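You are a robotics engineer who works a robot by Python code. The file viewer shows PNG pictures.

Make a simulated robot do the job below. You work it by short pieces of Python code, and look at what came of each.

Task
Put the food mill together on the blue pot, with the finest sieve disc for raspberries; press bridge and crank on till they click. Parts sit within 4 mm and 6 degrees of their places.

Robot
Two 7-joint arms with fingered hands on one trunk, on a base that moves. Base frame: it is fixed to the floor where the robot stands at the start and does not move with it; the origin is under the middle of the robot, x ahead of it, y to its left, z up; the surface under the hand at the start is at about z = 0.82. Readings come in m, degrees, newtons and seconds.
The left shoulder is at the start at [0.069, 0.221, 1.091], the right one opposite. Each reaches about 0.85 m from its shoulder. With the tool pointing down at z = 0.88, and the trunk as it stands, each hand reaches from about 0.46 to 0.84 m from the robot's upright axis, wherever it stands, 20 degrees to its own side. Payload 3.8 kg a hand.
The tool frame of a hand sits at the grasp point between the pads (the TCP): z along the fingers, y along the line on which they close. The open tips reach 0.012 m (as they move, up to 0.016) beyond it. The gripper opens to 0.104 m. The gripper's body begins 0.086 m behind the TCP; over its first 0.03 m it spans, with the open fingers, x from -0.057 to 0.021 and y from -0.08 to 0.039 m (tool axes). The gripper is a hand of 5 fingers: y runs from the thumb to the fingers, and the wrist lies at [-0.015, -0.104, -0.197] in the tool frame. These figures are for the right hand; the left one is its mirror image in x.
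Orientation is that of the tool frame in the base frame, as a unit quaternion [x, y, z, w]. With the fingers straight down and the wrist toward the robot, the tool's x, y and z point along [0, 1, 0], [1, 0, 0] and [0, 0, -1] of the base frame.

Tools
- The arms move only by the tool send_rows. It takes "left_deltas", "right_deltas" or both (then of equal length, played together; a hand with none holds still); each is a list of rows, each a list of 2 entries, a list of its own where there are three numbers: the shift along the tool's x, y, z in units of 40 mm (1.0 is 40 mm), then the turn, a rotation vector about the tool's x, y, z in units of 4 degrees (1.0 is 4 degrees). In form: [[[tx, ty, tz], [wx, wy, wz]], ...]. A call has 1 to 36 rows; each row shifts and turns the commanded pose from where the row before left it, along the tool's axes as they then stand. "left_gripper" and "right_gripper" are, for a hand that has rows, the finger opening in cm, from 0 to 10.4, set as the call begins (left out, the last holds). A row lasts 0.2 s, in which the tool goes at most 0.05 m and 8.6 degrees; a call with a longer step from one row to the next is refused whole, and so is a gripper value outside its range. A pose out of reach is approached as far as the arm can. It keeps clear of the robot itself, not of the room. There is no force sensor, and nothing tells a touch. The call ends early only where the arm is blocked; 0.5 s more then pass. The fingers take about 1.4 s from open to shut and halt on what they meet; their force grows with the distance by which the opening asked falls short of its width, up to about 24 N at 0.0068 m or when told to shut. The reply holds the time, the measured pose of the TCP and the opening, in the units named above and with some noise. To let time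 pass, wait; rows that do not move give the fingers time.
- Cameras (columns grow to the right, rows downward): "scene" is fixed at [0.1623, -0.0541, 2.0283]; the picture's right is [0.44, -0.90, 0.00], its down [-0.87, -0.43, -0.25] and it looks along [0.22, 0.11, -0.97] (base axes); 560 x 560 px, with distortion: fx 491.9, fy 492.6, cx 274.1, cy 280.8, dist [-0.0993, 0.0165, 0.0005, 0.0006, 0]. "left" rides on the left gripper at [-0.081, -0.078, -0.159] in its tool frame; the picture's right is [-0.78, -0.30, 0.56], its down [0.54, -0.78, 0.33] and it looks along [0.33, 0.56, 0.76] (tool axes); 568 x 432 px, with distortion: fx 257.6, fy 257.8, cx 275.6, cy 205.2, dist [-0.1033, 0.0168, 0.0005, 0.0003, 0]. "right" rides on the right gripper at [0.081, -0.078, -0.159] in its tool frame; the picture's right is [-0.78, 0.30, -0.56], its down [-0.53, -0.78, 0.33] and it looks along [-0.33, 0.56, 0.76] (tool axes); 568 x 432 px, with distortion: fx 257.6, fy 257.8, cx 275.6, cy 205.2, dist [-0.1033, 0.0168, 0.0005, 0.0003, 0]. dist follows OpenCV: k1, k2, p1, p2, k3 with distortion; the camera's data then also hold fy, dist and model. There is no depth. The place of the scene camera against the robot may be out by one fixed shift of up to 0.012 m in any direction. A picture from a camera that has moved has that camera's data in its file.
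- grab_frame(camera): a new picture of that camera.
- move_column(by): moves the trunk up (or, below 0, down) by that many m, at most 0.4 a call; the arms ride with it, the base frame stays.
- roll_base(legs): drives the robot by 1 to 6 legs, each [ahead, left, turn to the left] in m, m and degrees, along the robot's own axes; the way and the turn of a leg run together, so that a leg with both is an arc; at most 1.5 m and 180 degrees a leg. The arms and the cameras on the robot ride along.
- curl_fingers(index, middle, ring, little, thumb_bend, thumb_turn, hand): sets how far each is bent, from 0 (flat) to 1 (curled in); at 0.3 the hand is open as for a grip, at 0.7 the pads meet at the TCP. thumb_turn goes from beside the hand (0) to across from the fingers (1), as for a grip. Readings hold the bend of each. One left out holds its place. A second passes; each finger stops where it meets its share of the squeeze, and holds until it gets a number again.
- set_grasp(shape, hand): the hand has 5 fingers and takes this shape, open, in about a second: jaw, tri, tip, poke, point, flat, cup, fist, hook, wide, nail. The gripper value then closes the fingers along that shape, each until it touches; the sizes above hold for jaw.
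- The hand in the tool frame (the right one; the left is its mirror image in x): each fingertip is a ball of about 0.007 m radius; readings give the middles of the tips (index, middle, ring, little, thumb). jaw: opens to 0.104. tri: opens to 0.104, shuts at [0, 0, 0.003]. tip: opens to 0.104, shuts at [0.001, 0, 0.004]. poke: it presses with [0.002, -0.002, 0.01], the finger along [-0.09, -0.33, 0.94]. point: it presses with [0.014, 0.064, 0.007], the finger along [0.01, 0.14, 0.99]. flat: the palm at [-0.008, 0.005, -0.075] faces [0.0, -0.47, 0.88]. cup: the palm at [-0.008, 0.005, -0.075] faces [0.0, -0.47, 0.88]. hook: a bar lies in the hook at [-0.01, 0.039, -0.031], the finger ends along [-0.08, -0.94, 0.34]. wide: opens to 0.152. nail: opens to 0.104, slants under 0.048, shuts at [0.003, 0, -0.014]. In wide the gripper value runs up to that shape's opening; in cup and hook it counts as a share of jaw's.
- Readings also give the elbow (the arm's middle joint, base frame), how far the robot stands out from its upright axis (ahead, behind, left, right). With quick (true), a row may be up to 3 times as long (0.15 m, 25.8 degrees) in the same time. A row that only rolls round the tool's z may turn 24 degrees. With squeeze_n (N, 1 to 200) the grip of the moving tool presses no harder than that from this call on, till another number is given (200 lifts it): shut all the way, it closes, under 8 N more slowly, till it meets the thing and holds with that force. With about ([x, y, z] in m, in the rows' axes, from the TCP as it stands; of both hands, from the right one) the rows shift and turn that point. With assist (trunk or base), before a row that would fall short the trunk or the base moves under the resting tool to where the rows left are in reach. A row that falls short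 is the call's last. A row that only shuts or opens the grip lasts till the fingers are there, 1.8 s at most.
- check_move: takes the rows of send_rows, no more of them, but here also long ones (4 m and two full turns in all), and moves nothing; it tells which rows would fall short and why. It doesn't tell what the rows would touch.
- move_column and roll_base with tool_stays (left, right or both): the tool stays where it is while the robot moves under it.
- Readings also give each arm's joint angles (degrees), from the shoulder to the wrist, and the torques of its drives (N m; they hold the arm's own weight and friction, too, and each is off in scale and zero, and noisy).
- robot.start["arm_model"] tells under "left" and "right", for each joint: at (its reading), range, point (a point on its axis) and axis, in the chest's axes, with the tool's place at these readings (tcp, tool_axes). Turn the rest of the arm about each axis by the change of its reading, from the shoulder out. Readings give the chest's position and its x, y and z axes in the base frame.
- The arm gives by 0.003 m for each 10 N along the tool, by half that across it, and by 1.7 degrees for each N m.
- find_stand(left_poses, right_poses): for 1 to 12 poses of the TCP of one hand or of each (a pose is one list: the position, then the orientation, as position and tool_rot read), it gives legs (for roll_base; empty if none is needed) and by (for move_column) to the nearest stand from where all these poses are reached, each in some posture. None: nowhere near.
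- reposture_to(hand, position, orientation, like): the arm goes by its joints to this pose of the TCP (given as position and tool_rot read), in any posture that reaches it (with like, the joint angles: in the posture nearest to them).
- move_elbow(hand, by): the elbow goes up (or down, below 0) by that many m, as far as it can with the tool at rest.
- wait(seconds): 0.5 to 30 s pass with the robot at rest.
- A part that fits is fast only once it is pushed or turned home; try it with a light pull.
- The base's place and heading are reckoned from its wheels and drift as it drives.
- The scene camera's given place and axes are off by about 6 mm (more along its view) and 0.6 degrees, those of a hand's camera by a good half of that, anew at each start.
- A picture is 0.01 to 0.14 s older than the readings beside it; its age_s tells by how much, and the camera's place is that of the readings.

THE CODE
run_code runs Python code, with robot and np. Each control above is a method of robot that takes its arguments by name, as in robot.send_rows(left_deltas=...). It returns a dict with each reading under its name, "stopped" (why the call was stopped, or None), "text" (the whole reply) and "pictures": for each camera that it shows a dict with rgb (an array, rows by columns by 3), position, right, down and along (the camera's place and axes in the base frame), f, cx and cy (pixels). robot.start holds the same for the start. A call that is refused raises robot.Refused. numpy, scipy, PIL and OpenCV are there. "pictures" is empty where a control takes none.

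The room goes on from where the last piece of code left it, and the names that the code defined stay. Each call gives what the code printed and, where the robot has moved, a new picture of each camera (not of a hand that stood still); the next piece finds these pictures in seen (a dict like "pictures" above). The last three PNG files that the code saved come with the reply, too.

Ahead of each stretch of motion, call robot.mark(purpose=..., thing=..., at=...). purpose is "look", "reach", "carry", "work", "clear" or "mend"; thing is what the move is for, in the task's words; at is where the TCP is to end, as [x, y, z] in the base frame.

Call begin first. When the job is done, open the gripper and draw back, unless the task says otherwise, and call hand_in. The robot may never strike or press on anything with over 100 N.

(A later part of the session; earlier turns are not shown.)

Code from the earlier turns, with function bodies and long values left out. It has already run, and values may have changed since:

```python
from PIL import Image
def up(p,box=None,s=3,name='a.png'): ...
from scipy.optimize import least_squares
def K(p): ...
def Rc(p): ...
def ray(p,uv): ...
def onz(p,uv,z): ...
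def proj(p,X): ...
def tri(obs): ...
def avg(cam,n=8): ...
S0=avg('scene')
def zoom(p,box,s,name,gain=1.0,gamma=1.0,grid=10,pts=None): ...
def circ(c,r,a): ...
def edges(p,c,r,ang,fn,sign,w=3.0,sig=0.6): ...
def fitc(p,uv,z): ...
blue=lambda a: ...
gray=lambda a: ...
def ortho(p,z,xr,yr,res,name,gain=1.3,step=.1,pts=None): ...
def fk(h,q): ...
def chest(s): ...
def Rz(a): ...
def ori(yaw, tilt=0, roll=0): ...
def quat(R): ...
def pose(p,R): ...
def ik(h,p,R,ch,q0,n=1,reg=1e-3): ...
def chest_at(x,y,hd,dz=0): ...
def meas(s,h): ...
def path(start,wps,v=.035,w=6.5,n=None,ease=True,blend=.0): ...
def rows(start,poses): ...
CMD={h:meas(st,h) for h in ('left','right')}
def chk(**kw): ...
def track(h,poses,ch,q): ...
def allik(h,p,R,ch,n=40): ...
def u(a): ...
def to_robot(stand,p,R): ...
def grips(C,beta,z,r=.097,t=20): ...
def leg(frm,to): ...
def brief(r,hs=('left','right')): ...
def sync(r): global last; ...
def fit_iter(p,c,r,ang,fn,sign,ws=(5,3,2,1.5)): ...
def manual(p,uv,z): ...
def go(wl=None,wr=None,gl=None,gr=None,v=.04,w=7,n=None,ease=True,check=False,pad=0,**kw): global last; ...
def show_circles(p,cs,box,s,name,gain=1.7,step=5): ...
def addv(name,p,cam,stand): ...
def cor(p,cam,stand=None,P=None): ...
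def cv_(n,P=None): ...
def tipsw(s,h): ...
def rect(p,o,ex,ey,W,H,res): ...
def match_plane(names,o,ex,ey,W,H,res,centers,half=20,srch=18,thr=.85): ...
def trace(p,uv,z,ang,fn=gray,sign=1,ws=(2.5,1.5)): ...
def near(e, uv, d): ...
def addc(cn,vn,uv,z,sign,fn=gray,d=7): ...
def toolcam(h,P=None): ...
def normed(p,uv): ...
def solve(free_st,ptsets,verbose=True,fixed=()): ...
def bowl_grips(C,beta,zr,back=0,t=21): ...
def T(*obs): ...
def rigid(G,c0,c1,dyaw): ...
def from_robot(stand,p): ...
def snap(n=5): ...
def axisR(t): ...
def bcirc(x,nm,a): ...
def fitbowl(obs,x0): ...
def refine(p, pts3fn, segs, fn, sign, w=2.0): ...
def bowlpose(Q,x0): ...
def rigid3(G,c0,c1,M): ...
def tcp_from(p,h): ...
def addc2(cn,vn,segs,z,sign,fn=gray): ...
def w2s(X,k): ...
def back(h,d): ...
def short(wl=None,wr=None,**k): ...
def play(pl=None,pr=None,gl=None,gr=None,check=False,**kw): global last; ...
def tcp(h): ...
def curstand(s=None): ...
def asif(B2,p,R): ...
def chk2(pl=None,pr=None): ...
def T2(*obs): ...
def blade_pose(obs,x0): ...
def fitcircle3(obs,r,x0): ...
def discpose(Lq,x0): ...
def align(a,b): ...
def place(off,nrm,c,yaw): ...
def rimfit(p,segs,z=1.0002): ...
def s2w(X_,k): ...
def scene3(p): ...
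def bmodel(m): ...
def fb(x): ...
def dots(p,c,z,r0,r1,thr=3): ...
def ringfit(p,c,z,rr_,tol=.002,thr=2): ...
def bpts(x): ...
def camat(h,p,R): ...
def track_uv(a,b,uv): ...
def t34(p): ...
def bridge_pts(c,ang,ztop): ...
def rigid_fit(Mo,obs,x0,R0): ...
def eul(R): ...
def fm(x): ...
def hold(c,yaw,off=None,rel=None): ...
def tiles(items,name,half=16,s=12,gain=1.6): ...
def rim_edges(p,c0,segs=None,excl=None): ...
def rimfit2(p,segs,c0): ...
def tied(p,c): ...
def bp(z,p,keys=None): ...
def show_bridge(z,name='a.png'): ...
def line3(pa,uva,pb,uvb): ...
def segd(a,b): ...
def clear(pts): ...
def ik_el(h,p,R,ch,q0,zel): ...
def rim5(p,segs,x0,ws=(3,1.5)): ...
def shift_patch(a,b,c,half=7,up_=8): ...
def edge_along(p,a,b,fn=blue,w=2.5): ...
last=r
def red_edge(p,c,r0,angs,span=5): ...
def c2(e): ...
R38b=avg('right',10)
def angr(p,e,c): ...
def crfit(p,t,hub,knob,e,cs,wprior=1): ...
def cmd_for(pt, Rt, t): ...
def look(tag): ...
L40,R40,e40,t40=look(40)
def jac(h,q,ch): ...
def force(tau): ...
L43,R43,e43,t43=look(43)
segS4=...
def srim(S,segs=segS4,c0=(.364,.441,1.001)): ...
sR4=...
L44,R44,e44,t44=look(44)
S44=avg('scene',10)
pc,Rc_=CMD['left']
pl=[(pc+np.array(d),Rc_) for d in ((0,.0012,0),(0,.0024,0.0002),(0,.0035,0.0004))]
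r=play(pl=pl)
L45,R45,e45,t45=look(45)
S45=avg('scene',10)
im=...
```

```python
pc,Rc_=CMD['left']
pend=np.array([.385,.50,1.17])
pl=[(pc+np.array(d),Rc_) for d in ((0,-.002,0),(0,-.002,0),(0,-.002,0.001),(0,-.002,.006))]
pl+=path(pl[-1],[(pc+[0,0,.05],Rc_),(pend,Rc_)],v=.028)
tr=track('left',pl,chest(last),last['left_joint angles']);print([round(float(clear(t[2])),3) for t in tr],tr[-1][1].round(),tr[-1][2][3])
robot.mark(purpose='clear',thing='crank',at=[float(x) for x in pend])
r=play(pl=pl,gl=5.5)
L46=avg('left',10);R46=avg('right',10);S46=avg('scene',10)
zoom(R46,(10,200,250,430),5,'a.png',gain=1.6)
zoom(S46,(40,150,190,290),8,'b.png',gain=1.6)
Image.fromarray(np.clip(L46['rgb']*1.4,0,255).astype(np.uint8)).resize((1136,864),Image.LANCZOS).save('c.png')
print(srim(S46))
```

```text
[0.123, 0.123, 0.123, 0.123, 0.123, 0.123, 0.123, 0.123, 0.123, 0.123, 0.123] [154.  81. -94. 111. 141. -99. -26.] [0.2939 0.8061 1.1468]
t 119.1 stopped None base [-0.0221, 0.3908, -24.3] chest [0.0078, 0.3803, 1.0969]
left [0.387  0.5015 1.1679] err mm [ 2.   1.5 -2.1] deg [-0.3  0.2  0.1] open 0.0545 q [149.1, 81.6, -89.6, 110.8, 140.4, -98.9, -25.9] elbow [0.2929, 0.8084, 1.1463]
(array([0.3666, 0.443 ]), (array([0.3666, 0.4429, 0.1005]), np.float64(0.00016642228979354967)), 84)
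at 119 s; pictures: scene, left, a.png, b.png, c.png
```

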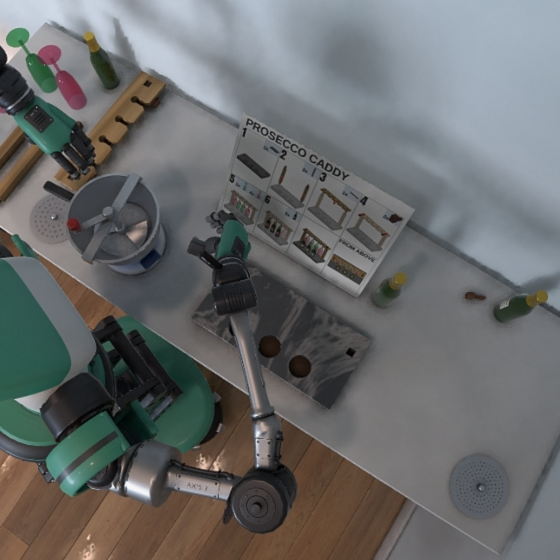

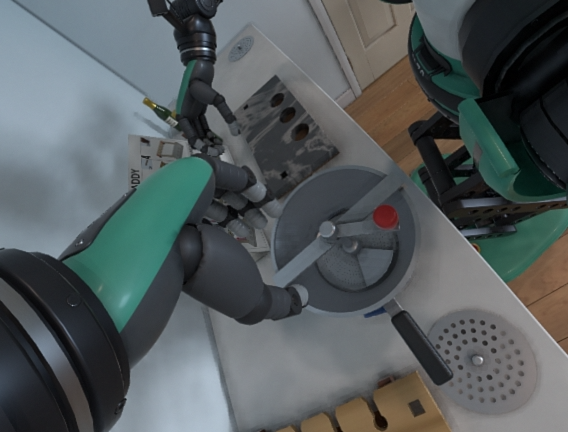

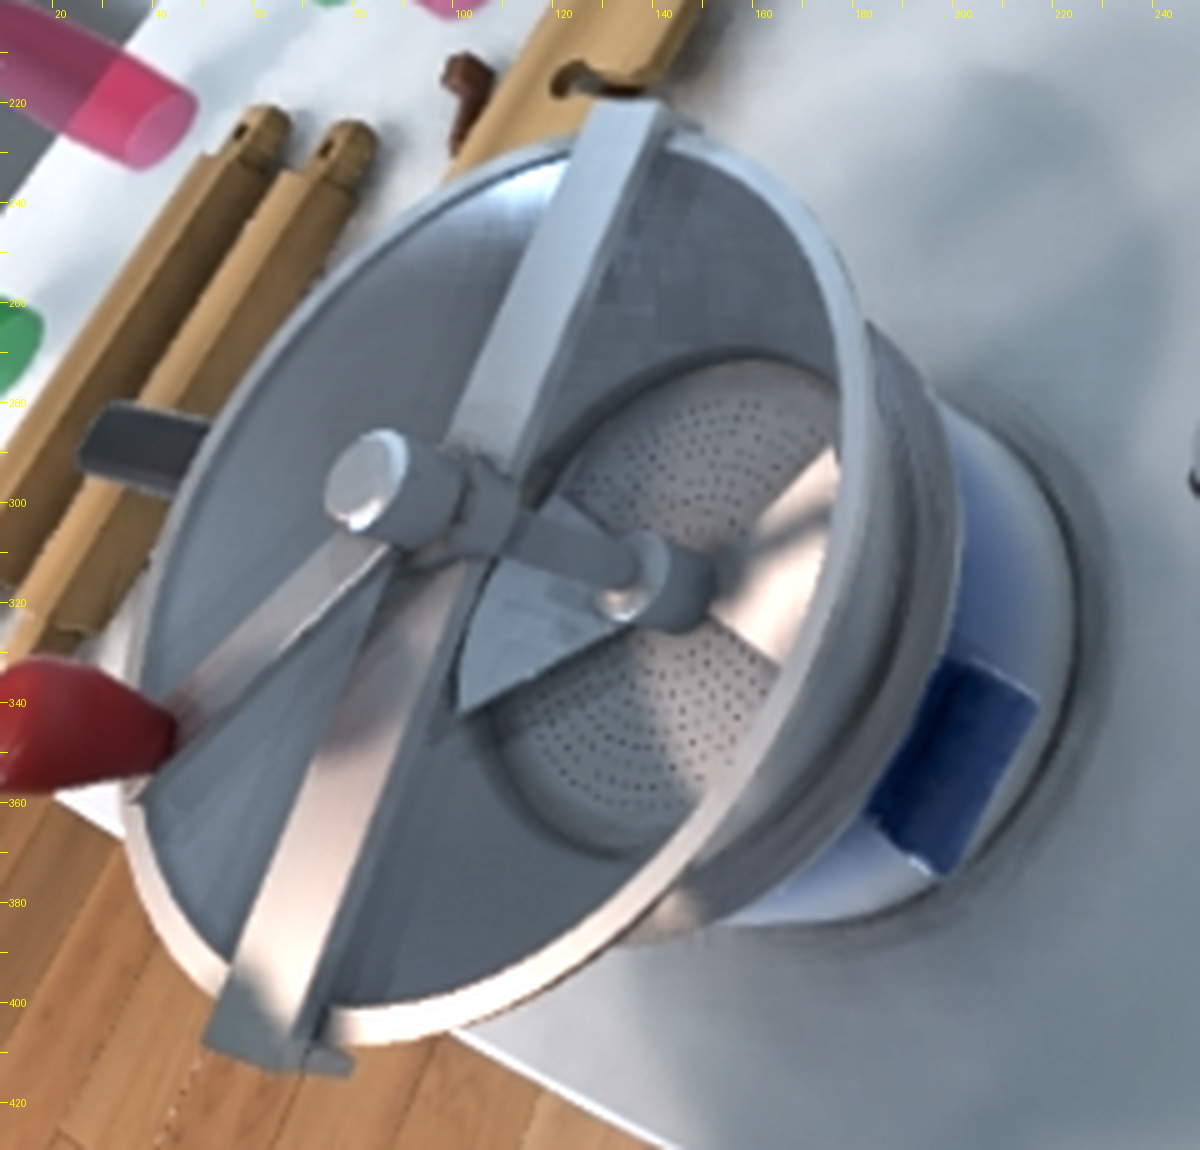

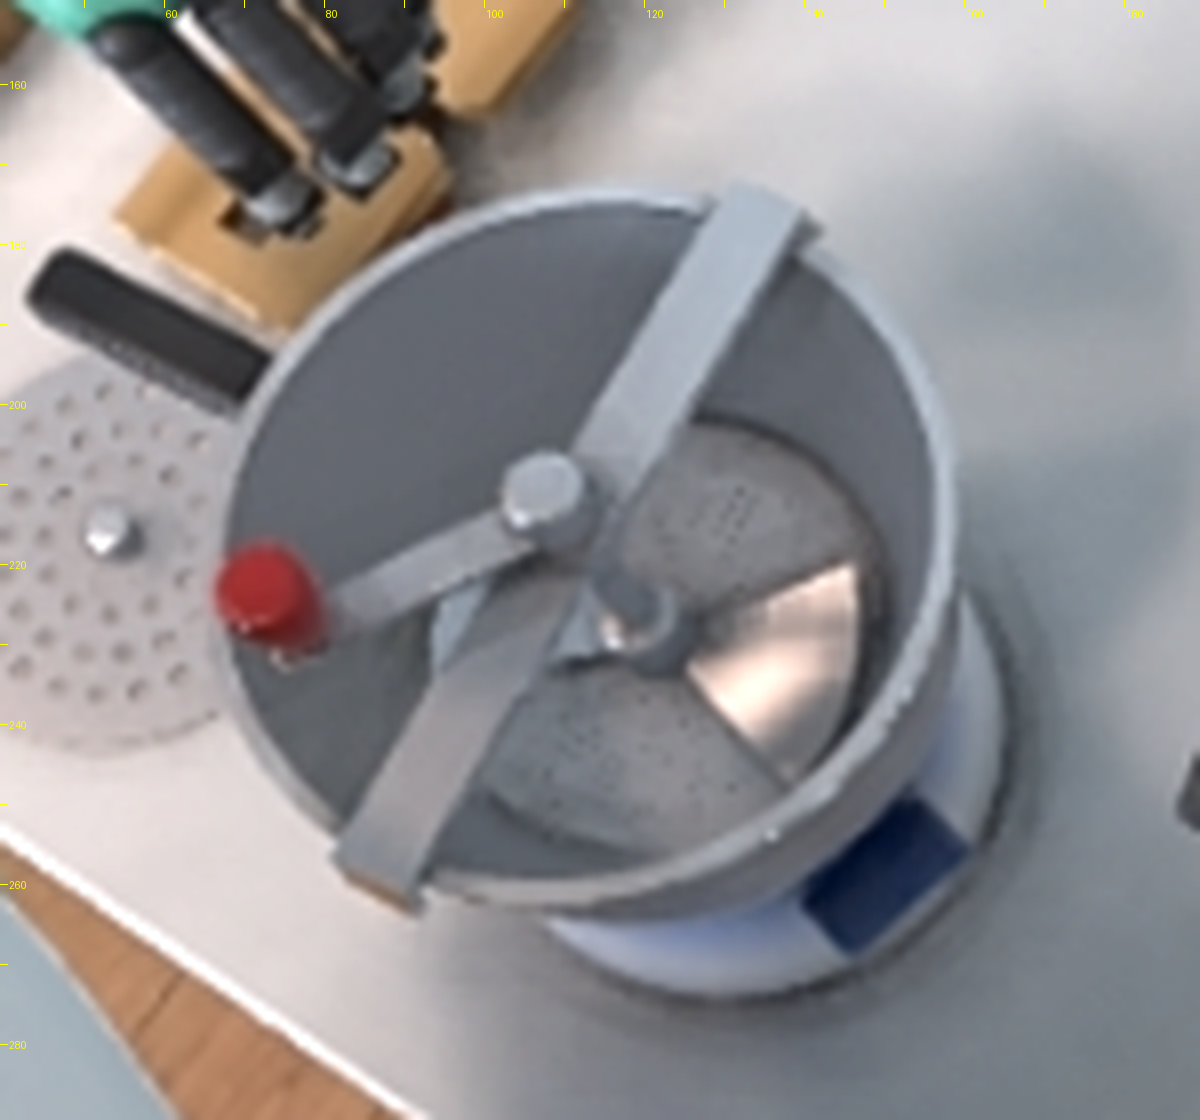

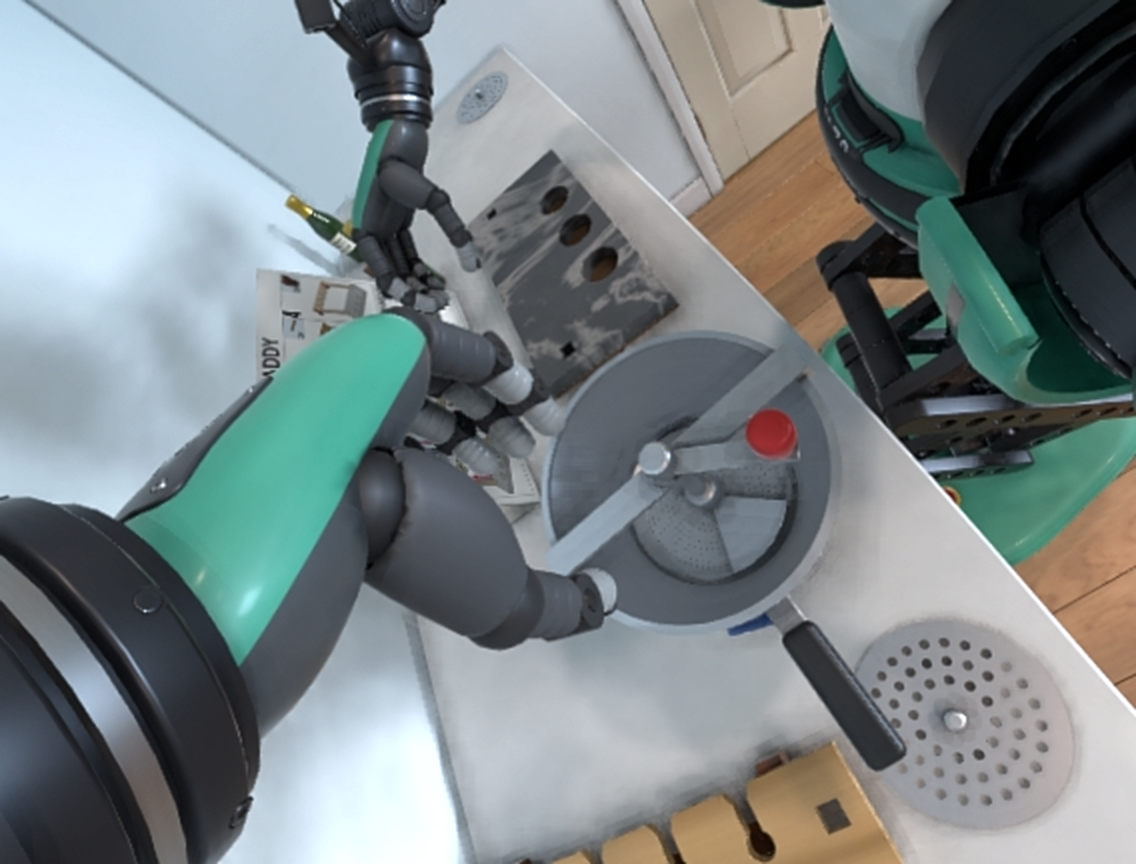

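```python
l46=cor(L46,'left');r46=cor(R46,'right');s46=scene3(S46)
print('hub top',tri([(l46,(327,229)),(r46,(82.3,295.3))]),tri([(s46,(107.2,211)),(r46,(82.3,295.3))]))
print('knob',tri([(l46,(385.3,216.3)),(s46,(72.3,222.7))]),'hub',tri([(l46,(327,229)),(s46,(107.2,211))]))
print('rim',rimfit2(r46,sR4,[.367,.441,1.001])[:2])
a=S0['rgb'];b=S46['rgb']
Image.fromarray(np.hstack([a,b])).resize((1680,840),Image.LANCZOS).save('a.png')
Image.fromarray(np.clip(np.abs(a.astype(int)-b)*3,0,255).astype(np.uint8)).resize((1120,1120),Image.LANCZOS).save('b.png')
im=np.hstack([R38b['rgb'][210:425,30:190],R46['rgb'][210:425,30:190]])
Image.fromarray(np.clip(im*1.5,0,255).astype(np.uint8)).resize((1440,967),Image.LANCZOS).save('c.png')
```

```text
hub top (array([0.3679, 0.4439, 1.0299]), [array([-1. ,  0.7]), array([-0.5,  1.5])]) (array([0.3682, 0.4442, 1.0294]), [array([ 0.2, -0.6]), array([-0.2,  1.3])])
knob (array([0.3055, 0.4871, 1.0501]), [array([-0.9,  0.4]), array([-0.4,  0.4])]) hub (array([0.3666, 0.4438, 1.0296]), [array([-0.2,  0.1]), array([-0.1,  0.1])])
rim (array([0.3694, 0.443 , 0.999 ]), np.float64(0.00014257868019415532))
at 119 s; pictures: a.png, b.png, c.png
```

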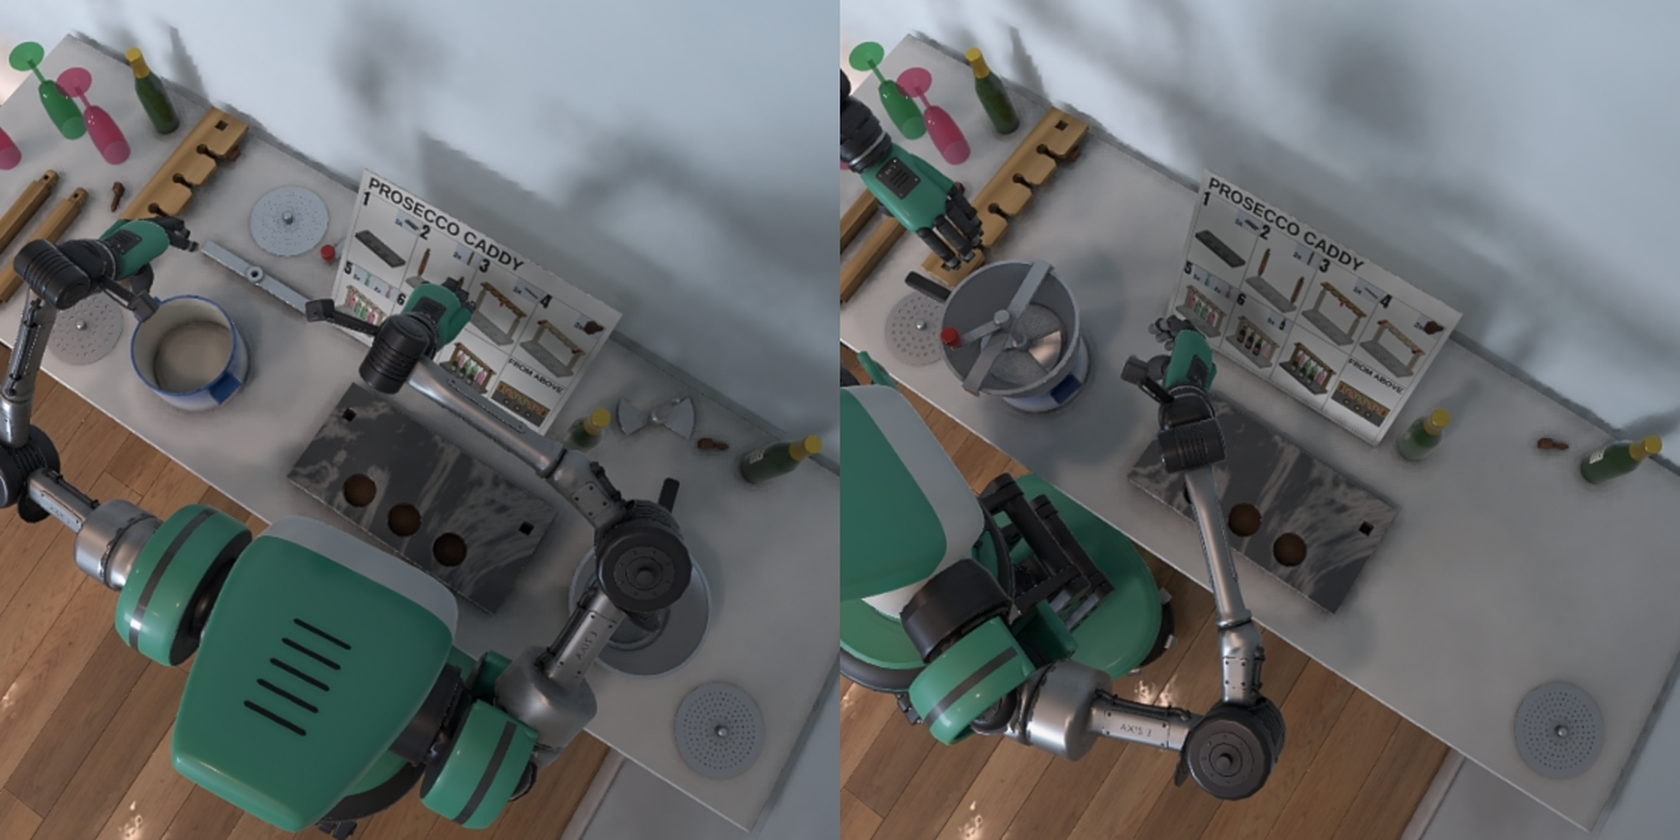

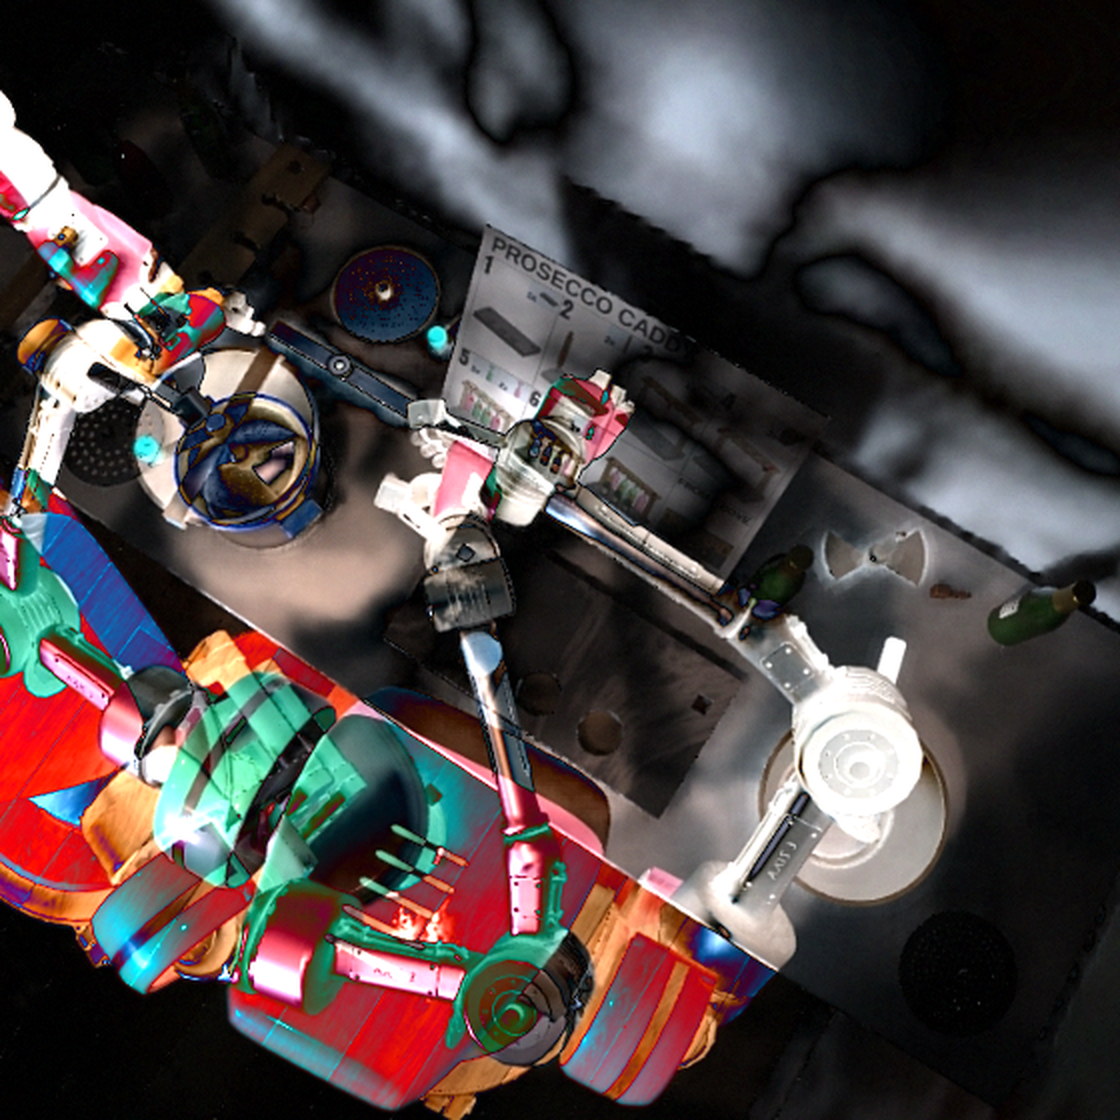

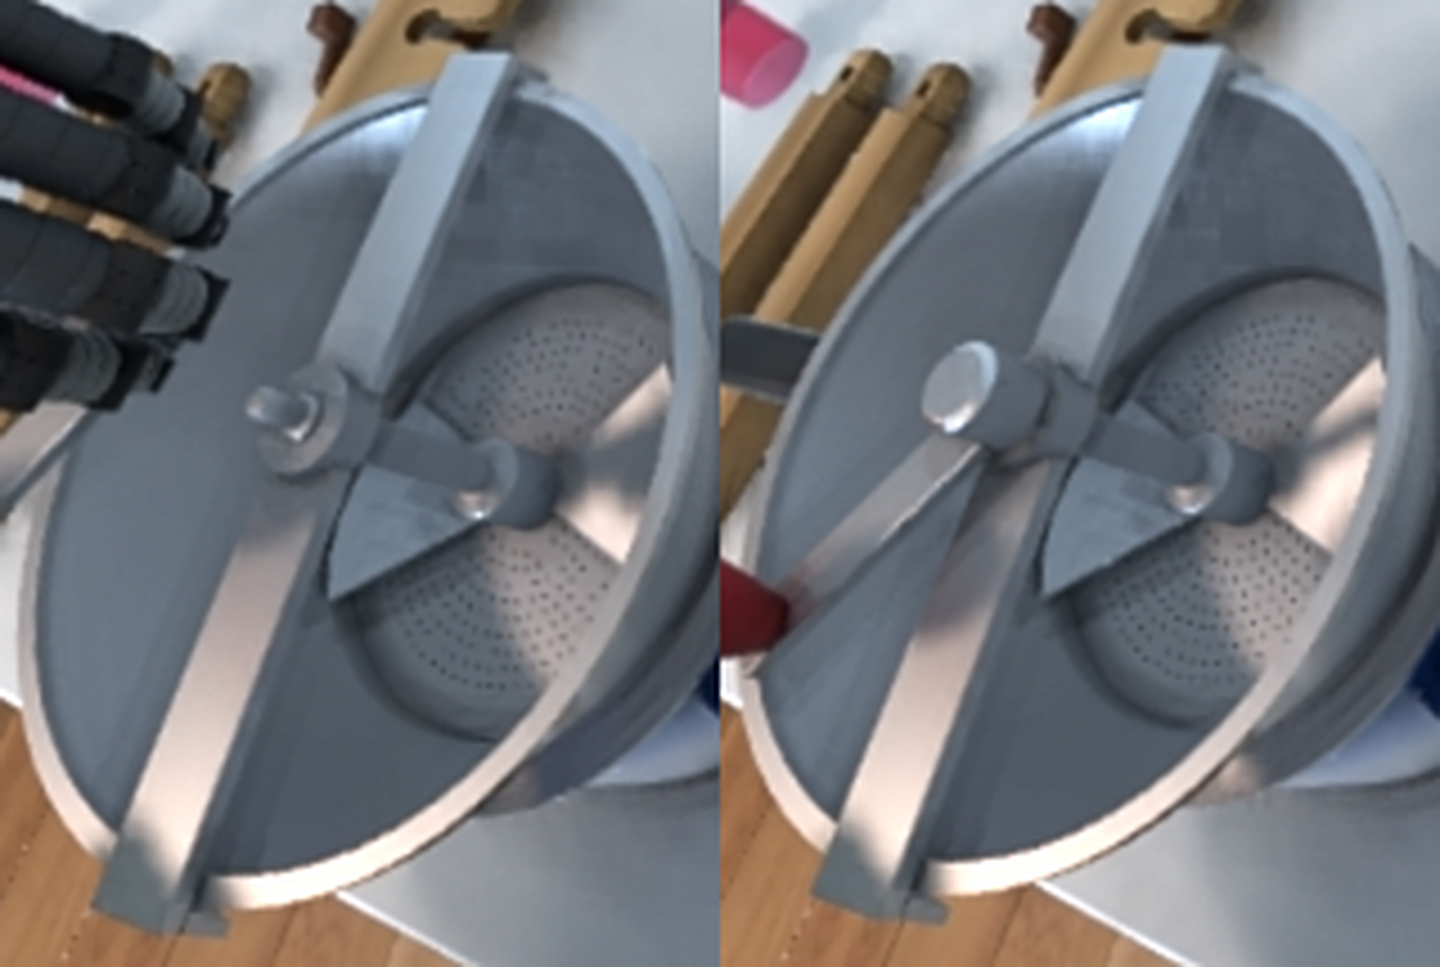

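Request:
hand_in()

```text
Handed in.
```

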